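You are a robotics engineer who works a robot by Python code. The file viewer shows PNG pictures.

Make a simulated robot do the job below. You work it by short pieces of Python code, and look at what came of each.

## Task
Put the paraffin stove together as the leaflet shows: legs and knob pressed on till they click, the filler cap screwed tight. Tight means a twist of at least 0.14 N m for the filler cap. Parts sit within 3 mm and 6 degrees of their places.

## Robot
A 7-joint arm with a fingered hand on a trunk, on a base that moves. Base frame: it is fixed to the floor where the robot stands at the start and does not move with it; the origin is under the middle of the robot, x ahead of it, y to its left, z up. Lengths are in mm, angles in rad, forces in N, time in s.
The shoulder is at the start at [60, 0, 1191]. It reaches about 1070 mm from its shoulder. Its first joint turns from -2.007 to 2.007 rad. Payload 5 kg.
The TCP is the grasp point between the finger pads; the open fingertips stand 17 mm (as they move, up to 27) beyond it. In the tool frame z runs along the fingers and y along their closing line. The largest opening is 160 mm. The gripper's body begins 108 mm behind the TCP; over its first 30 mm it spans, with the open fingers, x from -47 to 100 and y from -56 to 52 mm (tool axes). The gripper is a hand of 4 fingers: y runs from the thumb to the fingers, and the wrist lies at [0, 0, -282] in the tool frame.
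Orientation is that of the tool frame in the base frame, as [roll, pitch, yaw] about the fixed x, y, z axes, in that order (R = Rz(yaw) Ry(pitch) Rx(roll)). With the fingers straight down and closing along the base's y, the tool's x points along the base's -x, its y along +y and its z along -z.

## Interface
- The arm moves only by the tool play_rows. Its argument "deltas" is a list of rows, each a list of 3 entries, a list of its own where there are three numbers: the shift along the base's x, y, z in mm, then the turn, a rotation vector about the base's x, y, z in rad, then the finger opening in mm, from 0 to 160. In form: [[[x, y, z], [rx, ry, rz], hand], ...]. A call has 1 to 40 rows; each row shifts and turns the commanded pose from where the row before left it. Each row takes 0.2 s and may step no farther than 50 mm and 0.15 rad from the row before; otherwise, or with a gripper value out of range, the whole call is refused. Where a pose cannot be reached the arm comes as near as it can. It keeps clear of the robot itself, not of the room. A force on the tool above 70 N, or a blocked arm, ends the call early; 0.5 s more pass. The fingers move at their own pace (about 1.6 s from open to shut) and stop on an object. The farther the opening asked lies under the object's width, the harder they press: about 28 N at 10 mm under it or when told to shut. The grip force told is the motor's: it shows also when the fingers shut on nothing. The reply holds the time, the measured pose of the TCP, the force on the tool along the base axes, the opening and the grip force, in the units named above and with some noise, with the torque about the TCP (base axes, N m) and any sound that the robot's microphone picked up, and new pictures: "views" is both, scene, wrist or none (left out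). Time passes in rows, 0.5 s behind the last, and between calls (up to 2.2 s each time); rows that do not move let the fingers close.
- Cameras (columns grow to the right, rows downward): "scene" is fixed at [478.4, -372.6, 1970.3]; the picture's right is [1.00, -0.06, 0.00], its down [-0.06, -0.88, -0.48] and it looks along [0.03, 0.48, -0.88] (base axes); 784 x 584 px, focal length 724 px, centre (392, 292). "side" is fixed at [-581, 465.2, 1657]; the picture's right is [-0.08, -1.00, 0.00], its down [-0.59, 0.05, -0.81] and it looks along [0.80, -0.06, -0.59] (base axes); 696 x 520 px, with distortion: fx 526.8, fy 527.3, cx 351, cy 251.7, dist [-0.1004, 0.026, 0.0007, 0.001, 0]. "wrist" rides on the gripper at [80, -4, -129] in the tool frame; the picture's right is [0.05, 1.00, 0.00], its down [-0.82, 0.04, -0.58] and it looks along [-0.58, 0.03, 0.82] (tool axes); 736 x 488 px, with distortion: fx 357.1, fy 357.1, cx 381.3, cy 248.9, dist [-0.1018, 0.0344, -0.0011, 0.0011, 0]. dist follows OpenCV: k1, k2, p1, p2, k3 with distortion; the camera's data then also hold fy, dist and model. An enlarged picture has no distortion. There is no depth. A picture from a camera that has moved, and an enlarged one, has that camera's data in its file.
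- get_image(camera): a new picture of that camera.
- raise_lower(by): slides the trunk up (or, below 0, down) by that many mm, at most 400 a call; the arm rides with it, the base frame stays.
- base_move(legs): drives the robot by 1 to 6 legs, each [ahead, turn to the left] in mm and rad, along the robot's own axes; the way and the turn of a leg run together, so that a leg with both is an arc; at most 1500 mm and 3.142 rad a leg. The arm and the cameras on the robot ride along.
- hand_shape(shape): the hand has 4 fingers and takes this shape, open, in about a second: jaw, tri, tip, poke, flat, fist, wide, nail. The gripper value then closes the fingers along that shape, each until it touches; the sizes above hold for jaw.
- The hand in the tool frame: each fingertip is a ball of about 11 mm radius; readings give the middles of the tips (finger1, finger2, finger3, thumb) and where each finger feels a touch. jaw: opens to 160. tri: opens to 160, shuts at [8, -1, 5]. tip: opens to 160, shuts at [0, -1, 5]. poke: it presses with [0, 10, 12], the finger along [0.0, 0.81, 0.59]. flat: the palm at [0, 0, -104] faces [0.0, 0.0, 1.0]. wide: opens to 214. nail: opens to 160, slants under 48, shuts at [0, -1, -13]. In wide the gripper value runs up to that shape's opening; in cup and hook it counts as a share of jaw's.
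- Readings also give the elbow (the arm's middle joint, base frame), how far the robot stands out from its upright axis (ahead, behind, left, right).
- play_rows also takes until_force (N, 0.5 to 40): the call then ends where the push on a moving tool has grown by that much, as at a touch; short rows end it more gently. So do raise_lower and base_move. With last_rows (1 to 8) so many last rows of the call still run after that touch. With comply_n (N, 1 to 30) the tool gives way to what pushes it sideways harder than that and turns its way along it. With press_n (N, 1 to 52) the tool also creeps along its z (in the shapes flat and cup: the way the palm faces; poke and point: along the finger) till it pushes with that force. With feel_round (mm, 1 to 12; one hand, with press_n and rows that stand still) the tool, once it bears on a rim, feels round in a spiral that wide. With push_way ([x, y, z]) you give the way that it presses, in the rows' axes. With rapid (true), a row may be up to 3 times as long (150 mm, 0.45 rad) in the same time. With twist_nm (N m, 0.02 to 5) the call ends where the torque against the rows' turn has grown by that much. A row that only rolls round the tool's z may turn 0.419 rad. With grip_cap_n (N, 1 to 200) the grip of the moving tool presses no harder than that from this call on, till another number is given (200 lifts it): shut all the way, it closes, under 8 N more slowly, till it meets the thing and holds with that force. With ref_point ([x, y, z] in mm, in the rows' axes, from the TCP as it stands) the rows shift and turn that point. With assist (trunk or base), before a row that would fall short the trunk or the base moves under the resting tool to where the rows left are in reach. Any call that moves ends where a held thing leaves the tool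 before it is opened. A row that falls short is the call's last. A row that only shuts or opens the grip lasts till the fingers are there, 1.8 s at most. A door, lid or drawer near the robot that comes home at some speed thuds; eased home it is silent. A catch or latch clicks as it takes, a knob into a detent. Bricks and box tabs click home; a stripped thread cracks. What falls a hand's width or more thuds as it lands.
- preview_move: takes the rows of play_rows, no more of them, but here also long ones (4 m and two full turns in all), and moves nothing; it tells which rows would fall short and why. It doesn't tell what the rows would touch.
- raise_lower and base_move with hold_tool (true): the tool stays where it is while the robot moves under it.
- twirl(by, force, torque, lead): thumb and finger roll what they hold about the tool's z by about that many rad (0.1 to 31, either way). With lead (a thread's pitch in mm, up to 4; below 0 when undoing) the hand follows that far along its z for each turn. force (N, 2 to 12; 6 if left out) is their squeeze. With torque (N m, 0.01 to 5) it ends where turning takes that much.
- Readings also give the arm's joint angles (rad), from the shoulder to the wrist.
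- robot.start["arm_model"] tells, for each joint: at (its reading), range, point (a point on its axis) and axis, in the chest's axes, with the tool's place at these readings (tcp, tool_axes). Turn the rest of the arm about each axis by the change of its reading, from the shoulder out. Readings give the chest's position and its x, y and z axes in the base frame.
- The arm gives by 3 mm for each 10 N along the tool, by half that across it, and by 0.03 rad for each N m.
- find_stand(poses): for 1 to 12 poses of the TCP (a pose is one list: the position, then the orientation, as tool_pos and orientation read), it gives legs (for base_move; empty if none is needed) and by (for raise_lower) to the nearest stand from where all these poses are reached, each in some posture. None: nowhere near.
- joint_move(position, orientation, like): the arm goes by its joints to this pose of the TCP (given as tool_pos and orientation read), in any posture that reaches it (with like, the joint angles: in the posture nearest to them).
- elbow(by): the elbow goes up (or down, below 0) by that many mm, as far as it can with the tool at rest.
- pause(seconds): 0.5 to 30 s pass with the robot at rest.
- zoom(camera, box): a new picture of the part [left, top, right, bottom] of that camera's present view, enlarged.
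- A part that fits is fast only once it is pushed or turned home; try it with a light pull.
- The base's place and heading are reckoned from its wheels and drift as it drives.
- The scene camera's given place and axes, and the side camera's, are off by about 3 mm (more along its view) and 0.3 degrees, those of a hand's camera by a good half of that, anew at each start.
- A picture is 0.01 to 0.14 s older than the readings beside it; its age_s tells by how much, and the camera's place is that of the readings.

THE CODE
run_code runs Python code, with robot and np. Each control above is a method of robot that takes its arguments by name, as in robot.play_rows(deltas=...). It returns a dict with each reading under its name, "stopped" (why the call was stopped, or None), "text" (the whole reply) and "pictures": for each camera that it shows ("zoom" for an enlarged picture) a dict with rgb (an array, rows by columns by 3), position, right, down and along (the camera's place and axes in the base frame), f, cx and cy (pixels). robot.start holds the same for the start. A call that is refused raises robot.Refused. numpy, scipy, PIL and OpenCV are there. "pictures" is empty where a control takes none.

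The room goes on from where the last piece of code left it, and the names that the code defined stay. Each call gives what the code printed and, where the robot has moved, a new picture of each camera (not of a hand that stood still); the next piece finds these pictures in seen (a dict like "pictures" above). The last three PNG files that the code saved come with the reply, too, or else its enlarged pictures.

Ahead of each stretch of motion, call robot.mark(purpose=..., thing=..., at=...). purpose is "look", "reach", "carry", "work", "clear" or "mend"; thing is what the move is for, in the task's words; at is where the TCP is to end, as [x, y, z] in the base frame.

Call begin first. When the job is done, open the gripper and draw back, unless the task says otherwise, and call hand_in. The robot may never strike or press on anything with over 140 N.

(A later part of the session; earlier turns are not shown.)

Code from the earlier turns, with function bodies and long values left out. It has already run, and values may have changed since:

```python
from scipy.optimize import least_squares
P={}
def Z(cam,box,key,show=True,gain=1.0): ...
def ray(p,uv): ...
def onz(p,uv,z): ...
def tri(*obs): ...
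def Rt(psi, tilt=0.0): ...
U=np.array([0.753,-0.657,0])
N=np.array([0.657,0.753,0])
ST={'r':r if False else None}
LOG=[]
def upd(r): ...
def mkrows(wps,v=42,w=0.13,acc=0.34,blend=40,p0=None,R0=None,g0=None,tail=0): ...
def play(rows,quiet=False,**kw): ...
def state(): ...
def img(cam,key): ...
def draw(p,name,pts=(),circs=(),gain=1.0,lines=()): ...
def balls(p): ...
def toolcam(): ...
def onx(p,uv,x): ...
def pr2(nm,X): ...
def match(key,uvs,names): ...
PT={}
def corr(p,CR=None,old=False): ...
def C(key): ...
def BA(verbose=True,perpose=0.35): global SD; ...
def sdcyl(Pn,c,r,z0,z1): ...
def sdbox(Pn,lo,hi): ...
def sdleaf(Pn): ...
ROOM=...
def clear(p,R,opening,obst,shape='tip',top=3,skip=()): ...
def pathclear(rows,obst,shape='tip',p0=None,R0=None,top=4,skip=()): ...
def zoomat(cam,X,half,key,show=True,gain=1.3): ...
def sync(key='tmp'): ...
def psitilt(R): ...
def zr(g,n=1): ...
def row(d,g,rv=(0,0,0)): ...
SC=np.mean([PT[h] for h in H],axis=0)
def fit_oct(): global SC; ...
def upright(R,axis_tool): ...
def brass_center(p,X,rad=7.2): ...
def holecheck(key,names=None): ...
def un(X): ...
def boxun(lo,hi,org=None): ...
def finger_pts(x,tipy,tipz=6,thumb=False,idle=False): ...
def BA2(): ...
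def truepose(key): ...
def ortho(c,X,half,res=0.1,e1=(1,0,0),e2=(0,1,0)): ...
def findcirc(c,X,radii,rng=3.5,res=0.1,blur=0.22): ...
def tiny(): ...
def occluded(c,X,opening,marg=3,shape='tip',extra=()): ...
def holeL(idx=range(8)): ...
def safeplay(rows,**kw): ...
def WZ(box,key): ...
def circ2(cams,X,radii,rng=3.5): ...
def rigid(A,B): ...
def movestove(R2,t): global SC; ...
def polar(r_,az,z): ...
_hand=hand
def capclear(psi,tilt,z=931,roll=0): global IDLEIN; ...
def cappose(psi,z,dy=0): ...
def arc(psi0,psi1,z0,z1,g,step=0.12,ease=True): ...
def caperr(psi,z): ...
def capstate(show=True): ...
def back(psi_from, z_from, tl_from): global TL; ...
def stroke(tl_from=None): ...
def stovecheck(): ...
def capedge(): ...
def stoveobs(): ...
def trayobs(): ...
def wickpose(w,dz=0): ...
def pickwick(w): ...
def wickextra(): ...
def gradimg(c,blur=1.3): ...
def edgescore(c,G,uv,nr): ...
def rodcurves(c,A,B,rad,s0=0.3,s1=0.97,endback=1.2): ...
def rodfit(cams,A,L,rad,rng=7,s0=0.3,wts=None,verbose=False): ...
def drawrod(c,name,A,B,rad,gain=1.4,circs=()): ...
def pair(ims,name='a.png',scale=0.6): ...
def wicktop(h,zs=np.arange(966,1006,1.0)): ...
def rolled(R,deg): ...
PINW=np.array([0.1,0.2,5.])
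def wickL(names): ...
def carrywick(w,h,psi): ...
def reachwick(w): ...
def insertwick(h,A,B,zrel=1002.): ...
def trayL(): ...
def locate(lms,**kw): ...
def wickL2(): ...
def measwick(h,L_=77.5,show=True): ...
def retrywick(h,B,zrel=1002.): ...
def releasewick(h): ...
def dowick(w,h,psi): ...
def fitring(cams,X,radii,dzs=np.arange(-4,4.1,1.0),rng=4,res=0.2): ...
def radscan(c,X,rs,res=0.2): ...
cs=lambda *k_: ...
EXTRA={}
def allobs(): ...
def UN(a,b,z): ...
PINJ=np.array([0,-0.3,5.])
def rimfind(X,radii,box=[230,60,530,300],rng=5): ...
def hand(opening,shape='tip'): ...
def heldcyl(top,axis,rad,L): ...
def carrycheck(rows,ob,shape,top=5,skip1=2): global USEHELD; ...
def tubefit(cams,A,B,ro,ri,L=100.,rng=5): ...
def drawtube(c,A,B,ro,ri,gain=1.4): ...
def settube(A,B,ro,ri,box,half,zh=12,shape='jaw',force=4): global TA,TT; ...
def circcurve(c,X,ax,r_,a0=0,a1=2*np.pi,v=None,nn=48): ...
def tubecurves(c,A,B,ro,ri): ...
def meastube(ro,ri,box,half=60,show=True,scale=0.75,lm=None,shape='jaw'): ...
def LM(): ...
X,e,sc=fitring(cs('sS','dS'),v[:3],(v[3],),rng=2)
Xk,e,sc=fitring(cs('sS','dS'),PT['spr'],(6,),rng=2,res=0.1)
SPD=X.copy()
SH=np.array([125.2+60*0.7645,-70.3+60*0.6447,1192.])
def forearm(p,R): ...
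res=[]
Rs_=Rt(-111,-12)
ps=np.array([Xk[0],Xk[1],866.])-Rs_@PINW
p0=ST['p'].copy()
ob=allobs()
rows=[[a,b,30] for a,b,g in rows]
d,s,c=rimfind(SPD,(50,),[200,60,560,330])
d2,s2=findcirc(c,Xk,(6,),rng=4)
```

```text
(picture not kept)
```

```python
import inspect
d,s,c=rimfind(Xk,[6.0],box=[230,60,530,300]); print(d,s)
p,_=img('wrist','tmp')
from PIL import Image
Image.fromarray(p['rgb']).save('w.png')
Image.fromarray(c['rgb']).save('w2.png')
print(sync(), psitilt(ST['R']))
print(ST['r']['text'])
print(PINW, PINJ)
```

```text
[-0.8 -0.2  0. ] 0.621384859085083
(array([917.01, 208.52, 893.08]), array([[ 0.35,  0.93,  0.08],
       [ 0.91, -0.36,  0.19],
       [ 0.21,  0.  , -0.98]])) (np.float64(-111.05035377989044), np.float64(-11.868658918966593), np.float64(0.13318553547273929))
time_s: 446.3
tool_pos: [917.4, 206.2, 891.7]
orientation: [3.138, -0.207, 1.204]
contact_force: [-0.4, 0.6, -0.2]
moment: [-0.01, 0.0, -0.02]
grip_width: 29.6
finger_force: 0.0
shape: tip
fingertips: [[29.8, 124.7, -14.4], [0.2, 23.5, 5.6], [-29.6, 123.9, -13.7], [-0.3, -27.3, 4.2]]
joint angles: [0.424, 1.199, -0.07, 0.801, -0.065, 1.216, 0.161]
elbow: [530.7, 69.9, 1296.6]
joints allow a turn about the tool's z of: [3.142, -3.491]
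trunk travel left (down, up): [-801.0, 189.0]
robot x, y, heading: [123.8, -68.0, 0.701]
stands out: [885.0, 302.0, 345.0, 441.0]
chest position: [125.5, -69.4, 1192.0]
chest axes: [[0.7647, 0.6444, -0.0001], [-0.6444, 0.7647, -0.0001], [0.0001, 0.0001, 1.0]]
stops so far: 1
[0.1 0.2 5. ] [ 0.  -0.3  5. ]
at 446 s; pictures: w.png, w2.png
```

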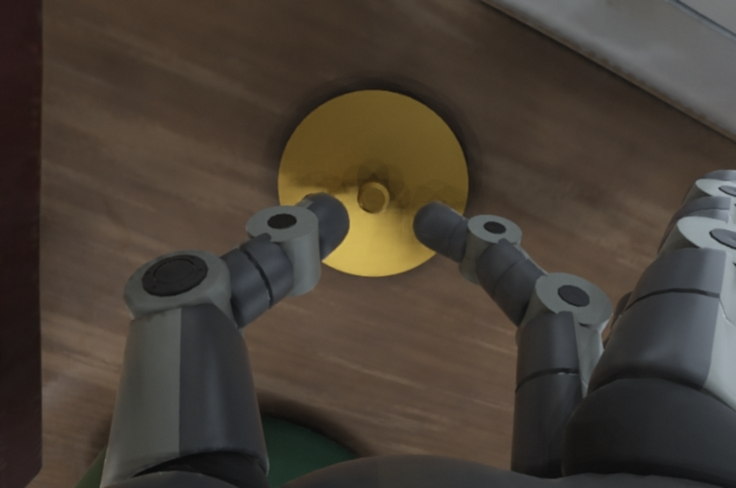

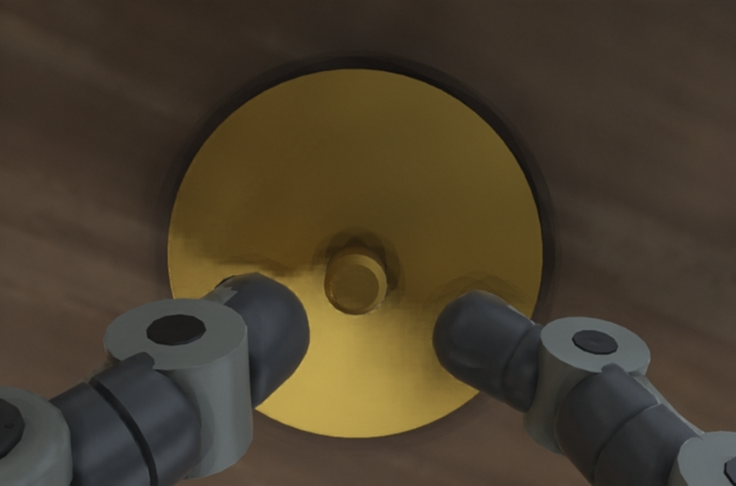

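```python
print(ST['dpose'])
tgt=ps+np.array([-0.7,-0.2,0])
dd=tgt-ST['p']; print(dd)
robot.mark(purpose='reach',thing='flame spreader',at=[float(x) for x in tgt])
rows=[row([dd[0]*0.6,dd[1]*0.6,-6],28),row([dd[0]*0.4,dd[1]*0.4,-6],26),row([0,0,-4],25),row([0,0,-3],25),row([0,0,-2],25),row([0,0,-2],25),row([0,0,-2],25),row([0,0,-1.5],25)]
r=play(rows,until_force=2.0)
d,s,c=rimfind(Xk,[6.0],box=[230,120,530,330]); print(d,s,sync()[0])
Image.fromarray(c['rgb']).save('w2.png')
```

```text
[0. 0. 0. 0. 0. 0.]
[ -2.74   4.97 -22.21]
t 448.5 pos [915.9, 211.4, 871.7] psi -111.1 z [ 0.08  0.19 -0.98] F [-0.5, 0.1, 1.3] M [-0.01, 0.03, 0.01] w 26.1 ff 0.0 stop stopped in row 8: the force on the tool changed by as much as was asked; the commanded pose now lies on the row's line, as far along as the tool got
    fingertips: [[29.4, 122.8, -12.4], [0.0, 23.1, 6.2], [-30.2, 124.9, -15.3], [0.0, -25.3, 3.9]]
    touch: [-, -, -, [-7.9, -27.6, 19.1]]
    joint angles: [0.417, 1.229, -0.066, 0.799, -0.052, 1.182, 0.175]
    joints allow a turn about the tool's z of: [3.142, -3.491]
    stops so far: 1
    stopped in row 8: the force on the tool changed by as much as was asked; the commanded pose now lies on the row's line, as far along as the tool got
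[0.8 0.  0. ] 0.5263657569885254 [916.11 214.04 870.42]
at 448 s; pictures: scene, wrist, side, w2.png
```

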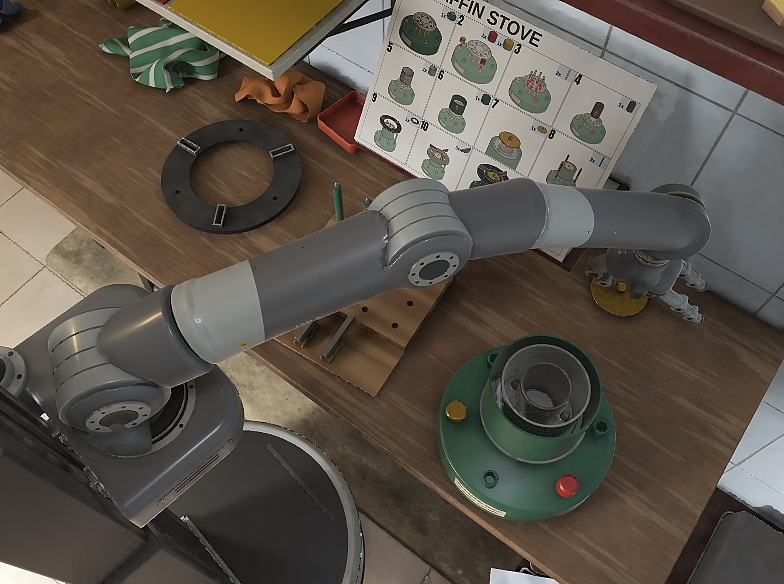

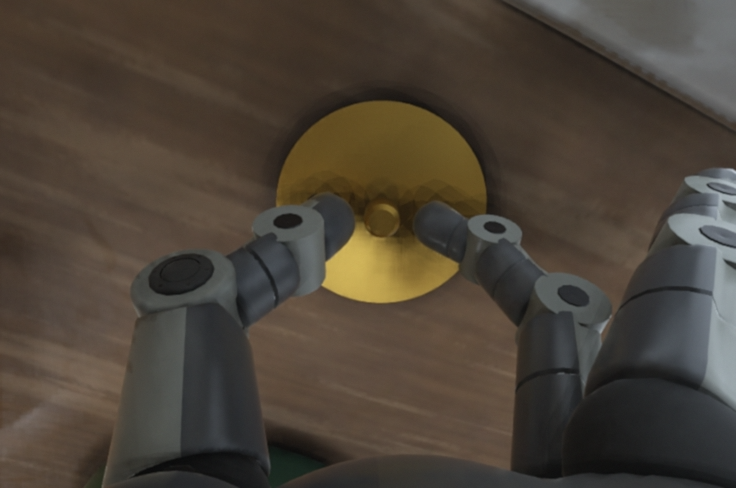

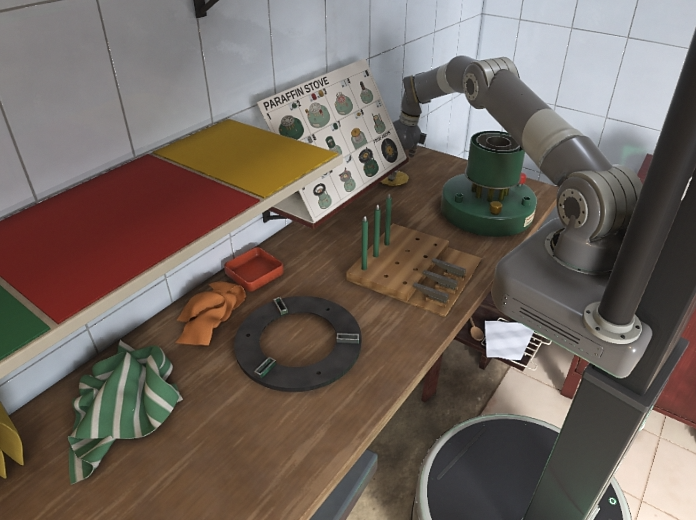

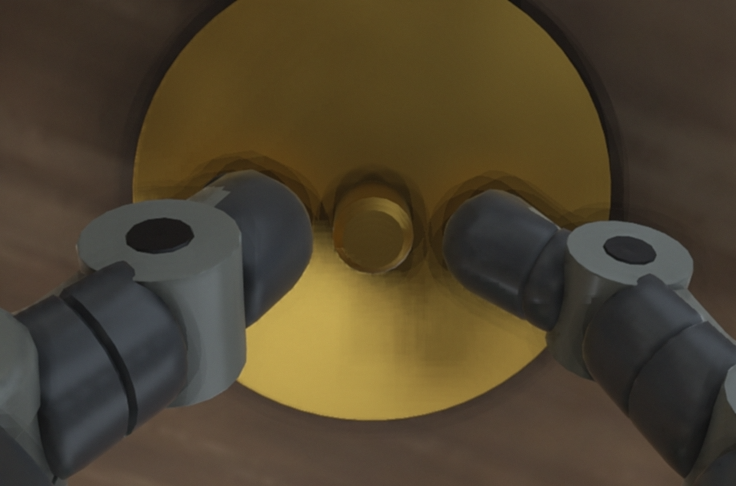

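```python
X=Xk+d; print('handle top in tool', ST['R'].T@(X-ST['p']))
robot.mark(purpose='reach',thing='flame spreader',at=[float(x) for x in ST['p']])
r=play(zr(0,2),grip_cap_n=9)
d,s,c=rimfind(Xk,[6.0],box=[230,120,530,330]); print(d,s,sync()[0])
X=Xk+d; print('handle top in tool', ST['R'].T@(X-ST['p']))
Image.fromarray(c['rgb']).save('w2.png')
```

```text
handle top in tool [-0.43  0.01  5.36]
t 450.2 pos [916.0, 211.3, 871.6] psi -111.1 z [ 0.08  0.19 -0.98] F [-0.3, 0.0, 0.7] M [0.01, 0.0, 0.02] w 13.0 ff 9.8 stop None
    mean force: [-0.42, 0.07, 0.74]
    fingertips: [[30.7, 103.6, 2.4], [0.3, 16.2, 5.3], [-30.0, 107.6, -1.8], [0.1, -16.6, 3.7]]
    touch: [-, [-0.3, 8.0, 7.8], -, [-1.0, -9.3, 9.3]]
    joint angles: [0.417, 1.229, -0.066, 0.799, -0.052, 1.182, 0.175]
    joints allow a turn about the tool's z of: [3.142, -3.491]
    stops so far: 1
[3.2 4.4 0. ] 0.41711023449897766 [916.18 213.93 870.22]
handle top in tool [4.54 0.57 6.21]
at 450 s; pictures: scene, wrist, side, w2.png
```

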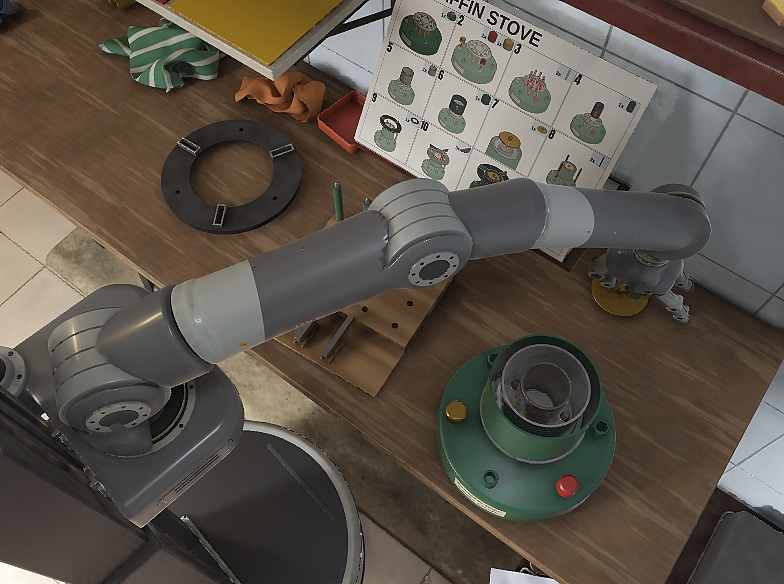

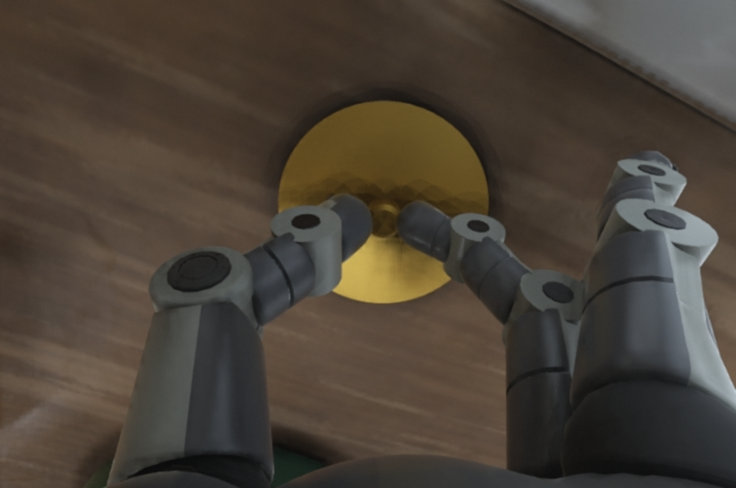

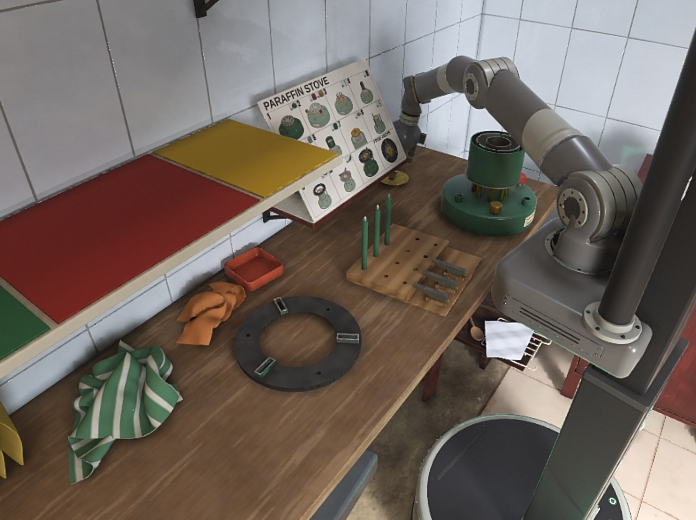

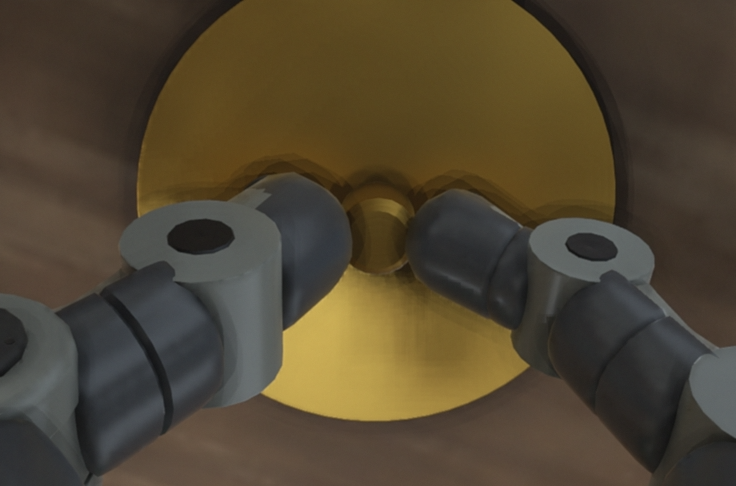

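```python
P_grasp=ST['p'].copy(); R_grasp=ST['R'].copy()
Xs_tool=R_grasp.T@(Xk+np.array([0.8,0,0])+R_grasp@np.array([0,0.8,0])-P_grasp)
print(Xs_tool)
robot.mark(purpose='carry',thing='flame spreader',at=[float(SC[0]),float(SC[1]),1090.0])
rows=[row([0,0,3],0),row([0,0,6],0),row([0,0,6],0),row([0,0,3],0)]
r=play(rows)
c=WZ([230,60,530,330],'w11')
Image.fromarray(c['rgb']).save('w2.png')
```

```text
[-0.32  0.71  5.18]
t 451.4 pos [914.6, 210.3, 889.6] psi -111.1 z [ 0.08  0.19 -0.98] F [-0.6, 0.6, -0.8] M [-0.01, 0.0, -0.01] w 13.0 ff 9.1 stop None
    fingertips: [[30.0, 102.5, 2.1], [0.3, 16.2, 5.3], [-29.9, 98.7, 3.2], [0.1, -16.6, 3.7]]
    touch: [-, [0.2, 8.2, 7.6], -, [-0.2, -8.3, 7.8]]
    joint angles: [0.417, 1.192, -0.068, 0.822, -0.058, 1.196, 0.169]
    joints allow a turn about the tool's z of: [3.142, -3.491]
    stops so far: 1
at 451 s; pictures: scene, wrist, side, w2.png
```

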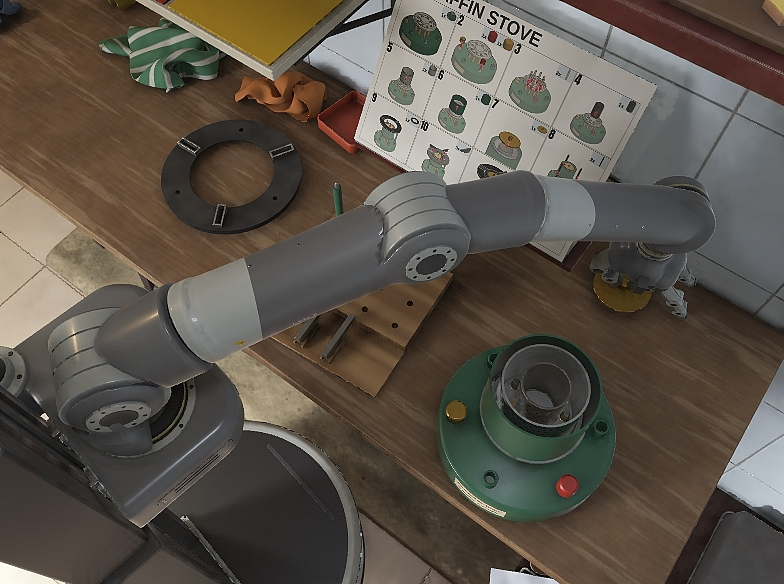

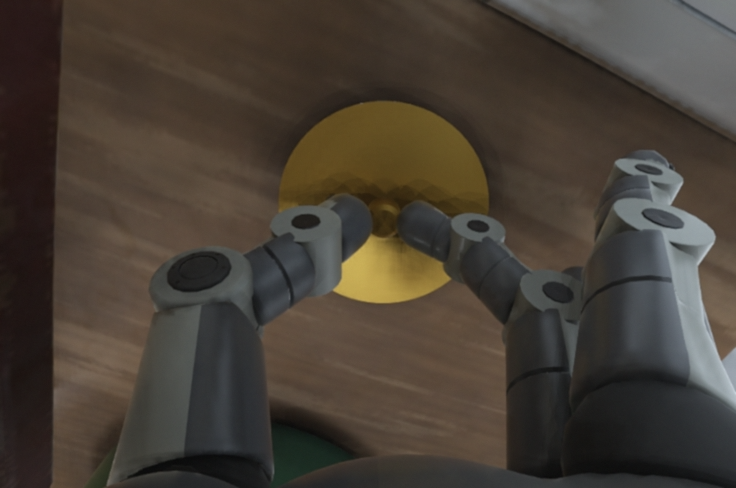

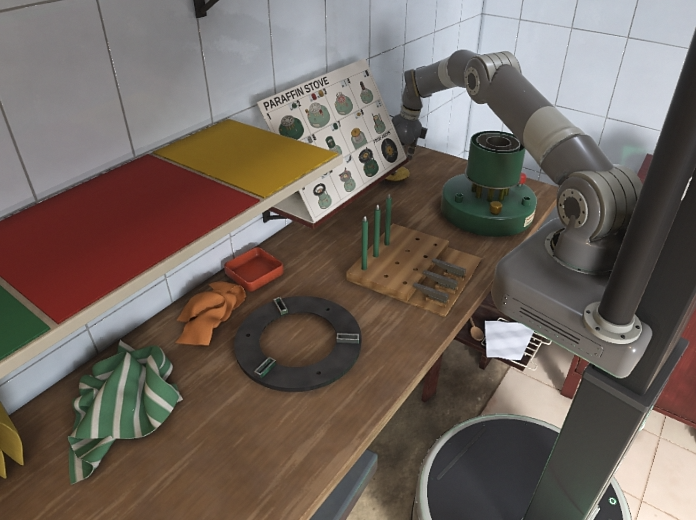

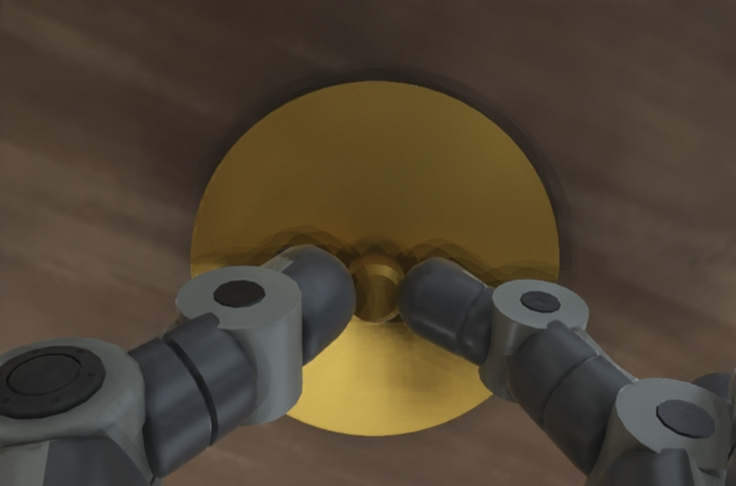

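```python
sync(); TA=R_grasp.T@np.array([0,0,1.]); TT=Xs_tool.copy()
HELD=np.concatenate([heldcyl(TT-TA*13,TA,50,5),heldcyl(TT-TA*16,TA,31,10)])
U3=np.array([0.753,-0.657,0]);N3=np.array([0.657,0.753,0]);Z3=np.array([0,0,1.])
p0=ST['p'].copy()
Rtg=Rt(-120,-12)
Rtg=upright(Rtg,TA)
hov=SC*[1,1,0]+[0,0,1081.6+18]
pt=hov-Rtg@TT
wps=[(p0+10*U3-5*N3+12*Z3,ST['R'],0),(p0+28*U3-16*N3+32*Z3,None,0),(p0+35*U3-45*N3+75*Z3,None,0),(p0+15*U3-140*N3+215*Z3,Rtg,0),(pt+[0,0,22],Rtg,0),(pt,Rtg,0)]
rows=mkrows(wps,v=34,acc=0.25,blend=45)
ob=allobs()
USEHELD=True
ob2={k:v for k,v in ob.items() if k not in('spr','spreader')}
print(list(ob.keys()))
print(len(rows),pathclear([[a,b,13] for a,b,_ in rows],ob2,shape='tip',top=8))
USEHELD=False
print(robot.preview_move(deltas=rows)['text'])
print(forearm(pt,Rtg),pt)
```

```text
['leg0', 'leg1', 'leg2', 'tank', 'plate', 'ridge', 'boss', 'tubes', 'knob', 'sockA', 'sockB', 'sockC', 'cap', 'wickH5', 'wickH1', 'wickH3', 'wickH7', 'wickH4', 'wickH0', 'wickH6', 'wickH2', 'upper', 'lower', 's0', 's1', 's2', 'ring', 'innerS', 'outerS', 'casingS']
18 [(8.6, 17, 'held', 'casingS'), (8.6, 17, 'held', 'innerS'), (8.6, 17, 'held', 'outerS'), (12.3, 0, 'th', 'ledge'), (19.7, 0, 'held', 'table'), (21.8, 0, 'th', 'leaf'), (22.4, 0, 'f1', 'wall'), (22.8, 17, 'th', 'casingS')]
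every row is in reach
fingertips at the last pose, as now bent (base frame): [[807.0, -60.0, 1109.0], [718.0, -42.0, 1100.0], [775.0, -109.0, 1095.0], [690.0, -25.0, 1101.0]]
(np.float64(539.507821322569), (148.26635920652274, 'high')) [ 703.09  -33.54 1104.74]
at 451 s; pictures: scene, wrist, side
```

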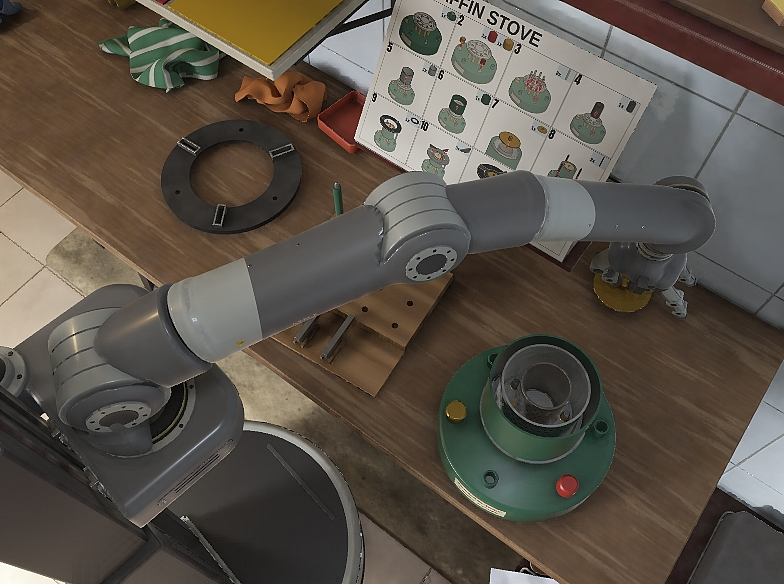

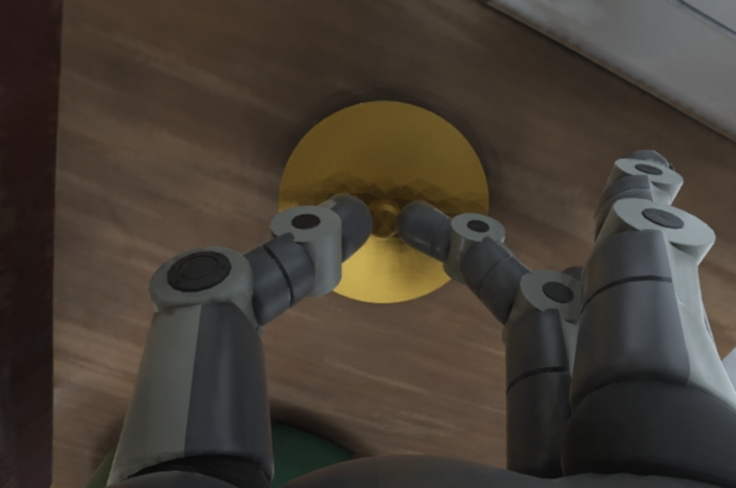

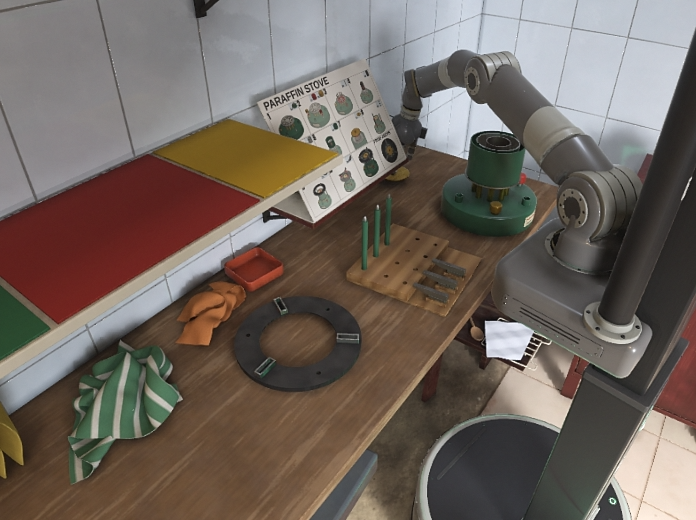

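```python
robot.mark(purpose='carry',thing='flame spreader',at=[float(x) for x in pt-[0,0,18]])
r=play(rows)
sync()
c=WZ([150,0,620,340],'w11')
Image.fromarray(c['rgb']).save('w2.png')
```

```text
t 453.6 pos [867.2, 120.3, 1049.9] psi -116.9 z [ 0.1   0.19 -0.98] F [0.3, -0.6, 0.3] M [0.0, 0.06, 0.0] w 0.0 ff 2.2 stop stopped in row 10: the held thing left the tool; the commanded pose is now the measured one
    fingertips: [[30.4, 119.1, -9.1], [0.8, 11.2, 6.3], [-29.8, 123.7, -14.4], [0.0, -12.6, 3.7]]
    joint angles: [0.489, 0.768, -0.112, 1.201, -0.063, 1.255, 0.133]
    joints allow a turn about the tool's z of: [4.014, -3.491]
    heard: thud
    stops so far: 1
    stopped in row 10: the held thing left the tool; the commanded pose is now the measured one
at 454 s; pictures: scene, wrist, side, w2.png
```

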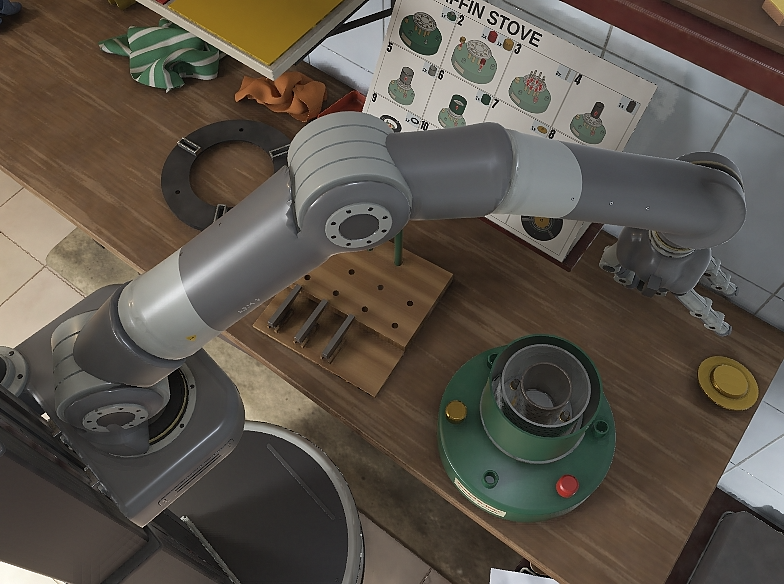

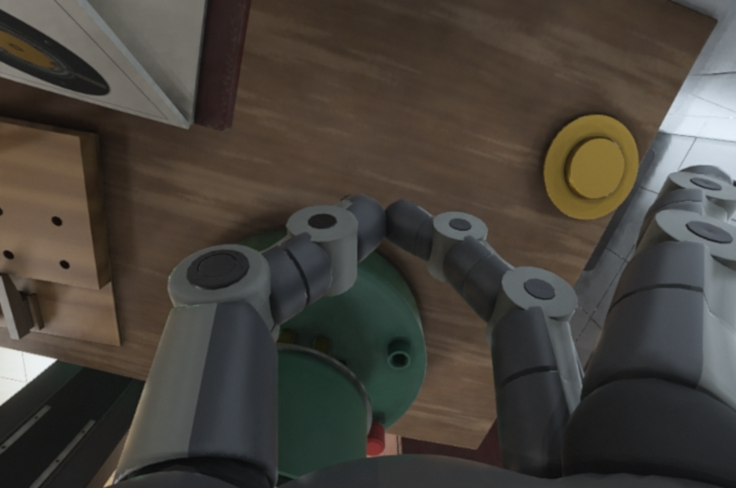

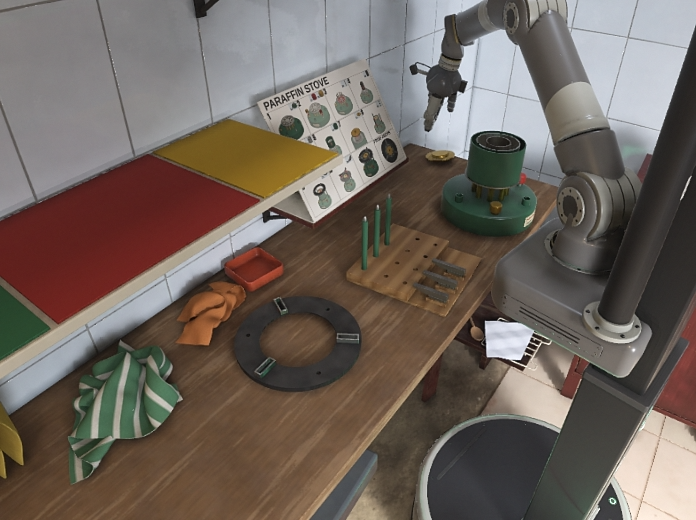

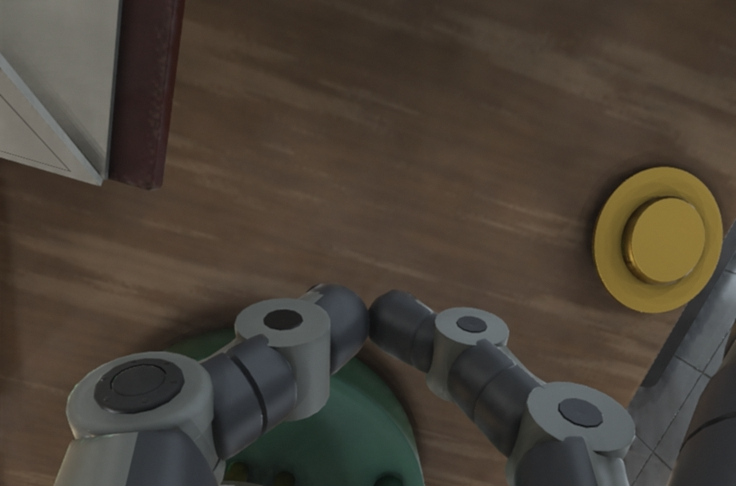

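```python
p1,_=img('scene','S1')
Z('scene',[670,335,784,425],'zs',show=True)
Z('side',[400,130,480,190],'zd',show=True)
Z('wrist',[510,95,690,240],'zw',show=True)
```

```text
at 455 s; pictures: zs.png, zd.png, zw.png
```

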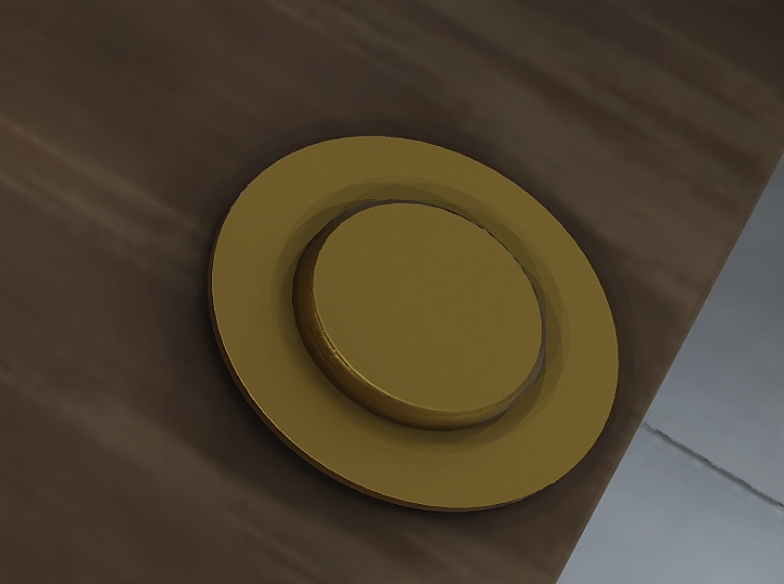

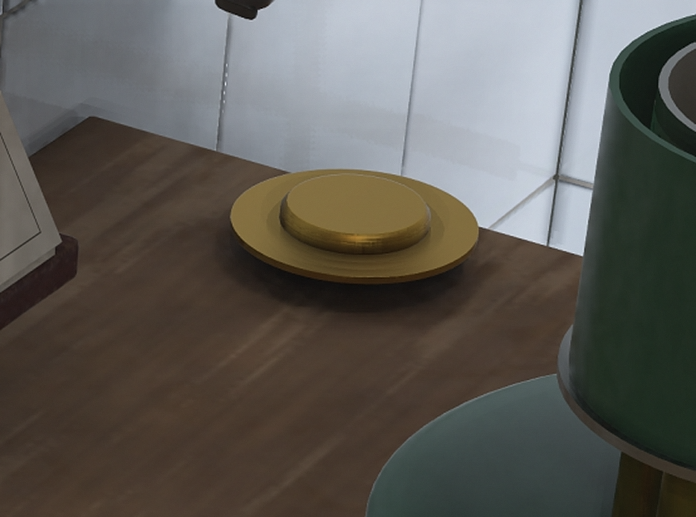

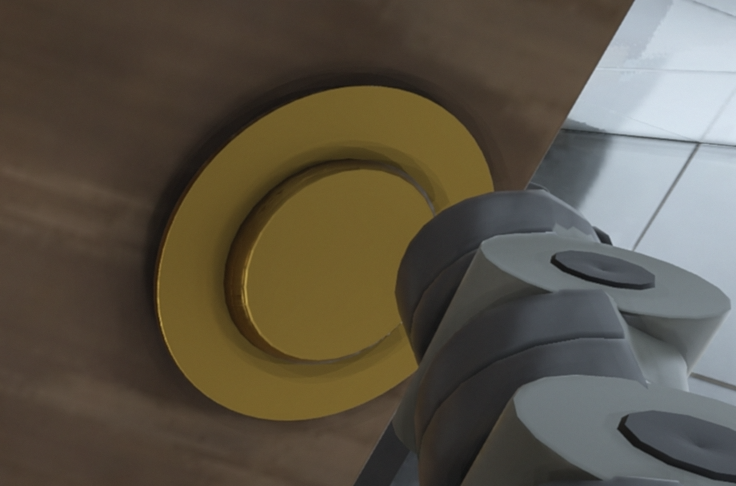

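```python
Z('scene',[670,335,784,425],'zs2',show=True)
Z('side',[400,130,480,190],'zd2',show=True)
Z('wrist',[510,95,690,240],'zw2',show=True)
for a,b in (('zs','zs2'),('zd','zd2'),('zw','zw2')):
    print(np.abs(P[a]['rgb'].astype(float)-P[b]['rgb']).mean())
print(ROOM.keys())
```

```text
0.7995628902245829
0.8611778089034142
4.578579762330769
dict_keys(['ledge', 'leaf', 'shelf', 'wall', 'high', 'table'])
at 455 s; pictures: zs2.png, zd2.png, zw2.png
```

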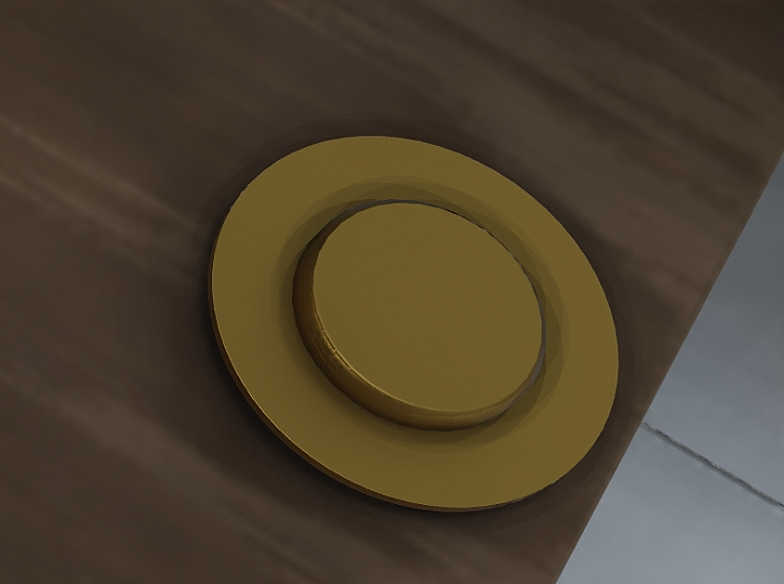

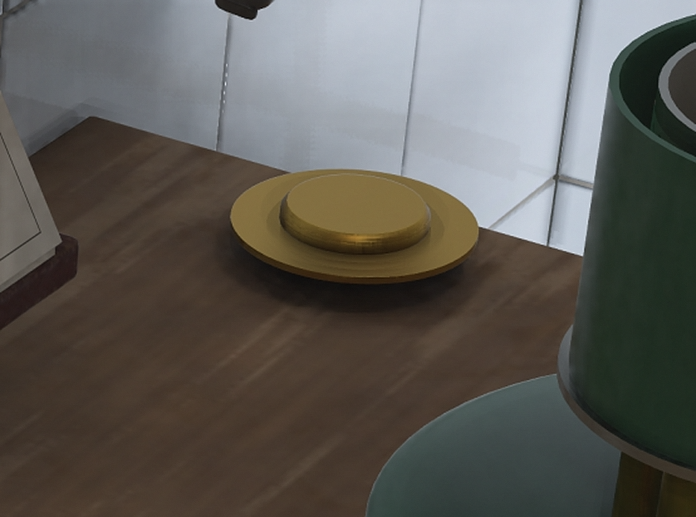

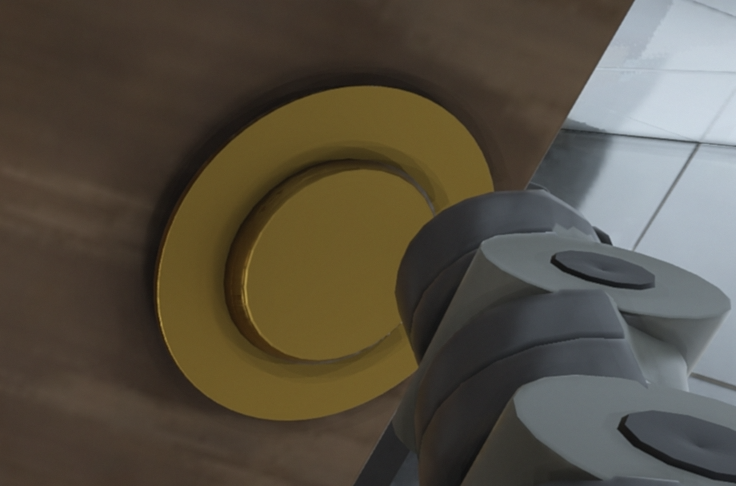

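```python
def circpts(c,nrm,rad,n=72):
    nrm=np.array(nrm,float);nrm=nrm/np.linalg.norm(nrm);e1=np.cross(nrm,[0.3,0.9,0.1]);e1/=np.linalg.norm(e1);e2=np.cross(nrm,e1)
    a=np.linspace(0,2*np.pi,n,endpoint=False); return np.array(c)+rad*(np.outer(np.cos(a),e1)+np.outer(np.sin(a),e2))
def onplane(c,uv,X,nrm):
    o,d=ray(c,uv); return o+d*((X-o)@nrm)/(d@nrm)
cams=[C('zs2'),C('zd2'),C('zw2')]
rim=[[(212,275),(235,193),(290,151),(370,136),(460,157),(540,212),(597,285),(619,370),(600,445),(465,507),(380,495),(300,450),(240,372)],
     [(230,215),(260,184),(345,169),(430,184),(479,228),(450,262),(360,278),(280,262)],
     [(160,290),(185,210),(260,122),(365,85),(440,112),(493,180),(170,350),(210,403),(280,421),(360,402)]]
sp=[[(314,285),(330,235),(400,203),(470,220),(525,270),(543,330),(520,385),(450,411),(385,395),(335,350)],
    [(287,202),(310,181),(355,174),(400,183),(426,208),(405,229),(360,234),(310,224)],
    [(246,290),(262,228),(310,183),(365,168),(420,192),(260,335),(310,359),(360,348)]]
X0,e=tri((cams[0],(415,322)),(cams[1],(355,223)),(cams[2],(328,253))); print(X0,e)
def resf(x):
    nrm=np.array([x[3],x[4],1.]);nrm/=np.linalg.norm(nrm);out=[]
    for c,a,b in zip(cams,rim,sp):
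        for uv in a: out.append(np.linalg.norm(onplane(c,uv,x[:3],nrm)-x[:3])-x[7])
        for uv in b: out.append(np.linalg.norm(onplane(c,uv,x[:3]+nrm*x[5],nrm)-x[:3]-nrm*x[5])-x[6])
    return np.array(out)
s=least_squares(resf,[*X0,0,0,8,27,50],loss='soft_l1'); print(s.x.round(2),np.abs(s.fun).mean())
DC=s.x[:3].copy(); DN=np.array([s.x[3],s.x[4],1.]);DN/=np.linalg.norm(DN)
print('UN',DC@U3,DC@N3,'tilt',np.degrees(np.arccos(DN[2])),'az',np.degrees(np.arctan2(DN[1],DN[0])))
for uv in [(783,148),(645,420),(556,583)]:
    X=onz(cams[0],uv,840); print('edge',X.round(1),(X@U3).round(1),(X@N3).round(1))
for uv in [(633,0),(525,188),(354,486)]:
    X=onz(cams[2],uv,840); print('edge',X.round(1),(X@U3).round(1),(X@N3).round(1))
print('stove UN',SC@U3,SC@N3)
for c,nm in zip(cams,'abc'): draw(c,nm+'.png',circs=[(DC,s.x[7],DN),(DC+DN*s.x[5],s.x[6],DN),(DC-DN*17,6,DN)])
```

```text
[1052.49   27.24  855.18] [0.86, 0.83, 1.04]
[1050.56   26.91  857.2     0.      0.01    8.04   27.96   49.91] 0.5236175506400265
UN 773.3947487083398 710.4840711613058 tilt 0.49769649059255444 az 79.35824691693752
edge [1169.    73.5  840. ] 831.9 823.4
edge [1110.     2.4  840. ] 834.3 731.1
edge [1074.8  -38.2  840. ] 834.4 677.4
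edge [1156.    59.1  840. ] 831.6 804.0
edge [1120.3   17.   840. ] 832.5 748.8
edge [1053.7  -62.   840. ] 834.2 645.6
stove UN 552.0108591235141 437.5524533010257
at 455 s; pictures: a.png, b.png, c.png
```

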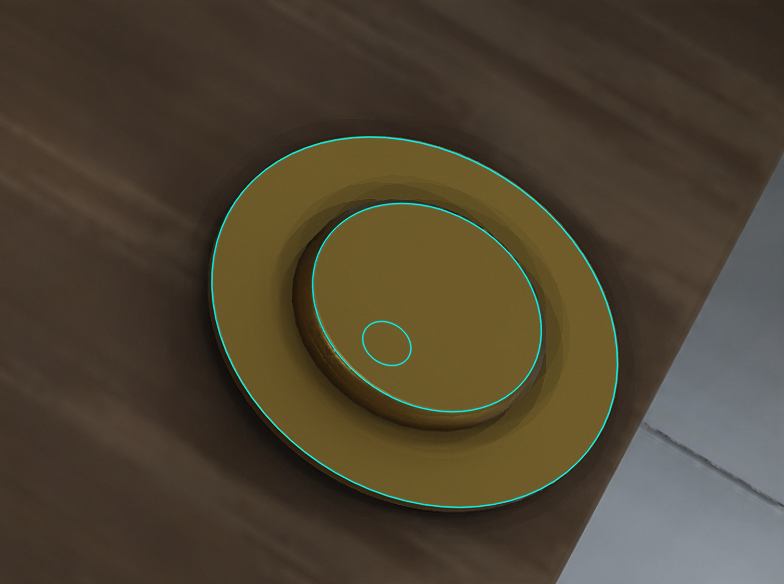

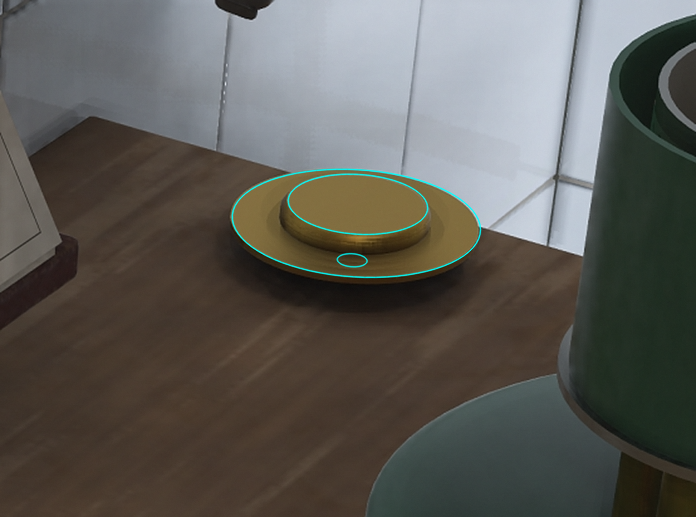

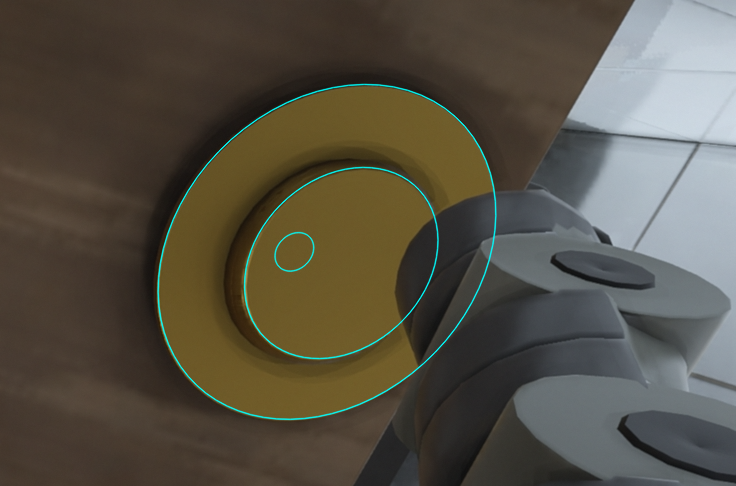

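```python
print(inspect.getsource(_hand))
import re
seenw={}
for t in LOG:
    if 'shape: tip' in t:
        w=float(re.search(r'grip_width: ([\d.\-]+)',t).group(1)); ff=float(re.search(r'finger_force: ([\d.\-]+)',t).group(1))
        ft=re.search(r'fingertips: (.*)',t).group(1); tc=re.search(r'touch: (.*)',t)
        key=(int(w//10),ff>3)
        seenw[key]=(w,ff,ft,tc.group(1) if tc else '')
for k in sorted(seenw): print(seenw[k])
print([t.split('shape: ')[1].split('\n')[0] for t in LOG if 'shape: ' in t and 'shape: tip' not in t][:60])
for t in LOG:
    if 'shape: nail' in t: print(re.search(r'grip_width: .*',t).group(0),re.search(r'fingertips: (.*)',t).group(0))
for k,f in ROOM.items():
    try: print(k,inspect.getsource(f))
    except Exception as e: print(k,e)
```

```text
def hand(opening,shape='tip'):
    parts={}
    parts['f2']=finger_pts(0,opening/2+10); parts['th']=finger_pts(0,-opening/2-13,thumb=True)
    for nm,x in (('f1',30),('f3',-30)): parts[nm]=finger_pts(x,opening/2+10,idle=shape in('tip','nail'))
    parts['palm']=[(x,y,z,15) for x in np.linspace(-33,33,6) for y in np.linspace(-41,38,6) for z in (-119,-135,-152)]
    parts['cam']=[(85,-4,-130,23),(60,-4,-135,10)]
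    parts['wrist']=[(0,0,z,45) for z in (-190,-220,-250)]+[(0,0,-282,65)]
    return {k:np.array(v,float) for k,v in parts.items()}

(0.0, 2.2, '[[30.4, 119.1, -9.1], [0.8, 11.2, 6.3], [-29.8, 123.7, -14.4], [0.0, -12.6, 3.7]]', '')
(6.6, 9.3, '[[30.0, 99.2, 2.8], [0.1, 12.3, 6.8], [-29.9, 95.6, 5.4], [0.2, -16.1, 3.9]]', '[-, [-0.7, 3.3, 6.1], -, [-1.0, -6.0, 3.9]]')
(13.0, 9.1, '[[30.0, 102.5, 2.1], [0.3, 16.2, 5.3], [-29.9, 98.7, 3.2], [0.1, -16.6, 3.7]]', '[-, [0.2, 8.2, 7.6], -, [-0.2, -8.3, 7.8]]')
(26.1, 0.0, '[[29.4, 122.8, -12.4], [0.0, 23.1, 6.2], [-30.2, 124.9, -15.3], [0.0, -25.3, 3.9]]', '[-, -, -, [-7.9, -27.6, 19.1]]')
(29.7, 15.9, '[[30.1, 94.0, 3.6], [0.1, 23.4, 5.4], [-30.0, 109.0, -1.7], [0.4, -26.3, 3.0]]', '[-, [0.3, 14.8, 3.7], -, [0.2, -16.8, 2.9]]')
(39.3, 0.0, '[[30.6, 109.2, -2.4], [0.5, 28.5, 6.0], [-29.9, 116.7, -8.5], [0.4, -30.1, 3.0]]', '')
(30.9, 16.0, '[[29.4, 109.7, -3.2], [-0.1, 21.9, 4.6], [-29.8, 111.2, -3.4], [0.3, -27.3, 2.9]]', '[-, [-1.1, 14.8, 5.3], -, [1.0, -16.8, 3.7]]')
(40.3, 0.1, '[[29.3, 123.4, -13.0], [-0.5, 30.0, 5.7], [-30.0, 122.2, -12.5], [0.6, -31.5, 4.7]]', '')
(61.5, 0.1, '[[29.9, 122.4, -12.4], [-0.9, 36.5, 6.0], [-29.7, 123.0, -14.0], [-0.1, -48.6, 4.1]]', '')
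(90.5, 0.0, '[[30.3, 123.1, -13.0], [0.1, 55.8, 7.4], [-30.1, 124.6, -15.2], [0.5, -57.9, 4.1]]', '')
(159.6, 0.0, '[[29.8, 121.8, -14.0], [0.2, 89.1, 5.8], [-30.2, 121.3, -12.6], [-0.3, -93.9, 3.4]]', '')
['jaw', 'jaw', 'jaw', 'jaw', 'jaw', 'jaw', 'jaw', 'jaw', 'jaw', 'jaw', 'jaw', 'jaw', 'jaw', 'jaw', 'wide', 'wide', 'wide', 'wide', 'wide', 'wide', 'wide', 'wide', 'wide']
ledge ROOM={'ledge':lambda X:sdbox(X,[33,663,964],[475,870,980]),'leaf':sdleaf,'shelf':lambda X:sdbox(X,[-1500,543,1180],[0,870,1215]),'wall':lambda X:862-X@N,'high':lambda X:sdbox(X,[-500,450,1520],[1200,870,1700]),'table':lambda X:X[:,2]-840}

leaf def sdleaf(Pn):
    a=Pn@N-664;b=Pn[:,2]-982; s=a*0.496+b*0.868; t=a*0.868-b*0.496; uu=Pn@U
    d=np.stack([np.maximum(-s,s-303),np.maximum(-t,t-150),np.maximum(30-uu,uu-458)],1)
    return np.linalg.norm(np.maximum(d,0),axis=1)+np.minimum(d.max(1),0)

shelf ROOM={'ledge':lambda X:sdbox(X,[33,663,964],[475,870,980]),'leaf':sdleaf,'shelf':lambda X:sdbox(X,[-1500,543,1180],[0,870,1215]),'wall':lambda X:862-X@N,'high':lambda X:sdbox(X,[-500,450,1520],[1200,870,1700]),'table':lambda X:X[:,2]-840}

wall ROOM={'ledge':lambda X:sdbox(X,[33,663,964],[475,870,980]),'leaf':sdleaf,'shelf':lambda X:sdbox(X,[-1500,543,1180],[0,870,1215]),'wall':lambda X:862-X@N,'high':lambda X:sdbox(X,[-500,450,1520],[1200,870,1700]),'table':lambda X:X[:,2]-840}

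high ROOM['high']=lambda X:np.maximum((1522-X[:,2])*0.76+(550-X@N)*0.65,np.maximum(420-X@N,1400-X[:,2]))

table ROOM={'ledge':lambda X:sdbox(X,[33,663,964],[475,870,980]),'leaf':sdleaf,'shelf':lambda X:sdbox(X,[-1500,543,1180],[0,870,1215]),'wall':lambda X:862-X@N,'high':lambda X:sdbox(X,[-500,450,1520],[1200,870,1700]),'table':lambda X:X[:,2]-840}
at 455 s; pictures: none, as the robot has not moved
```

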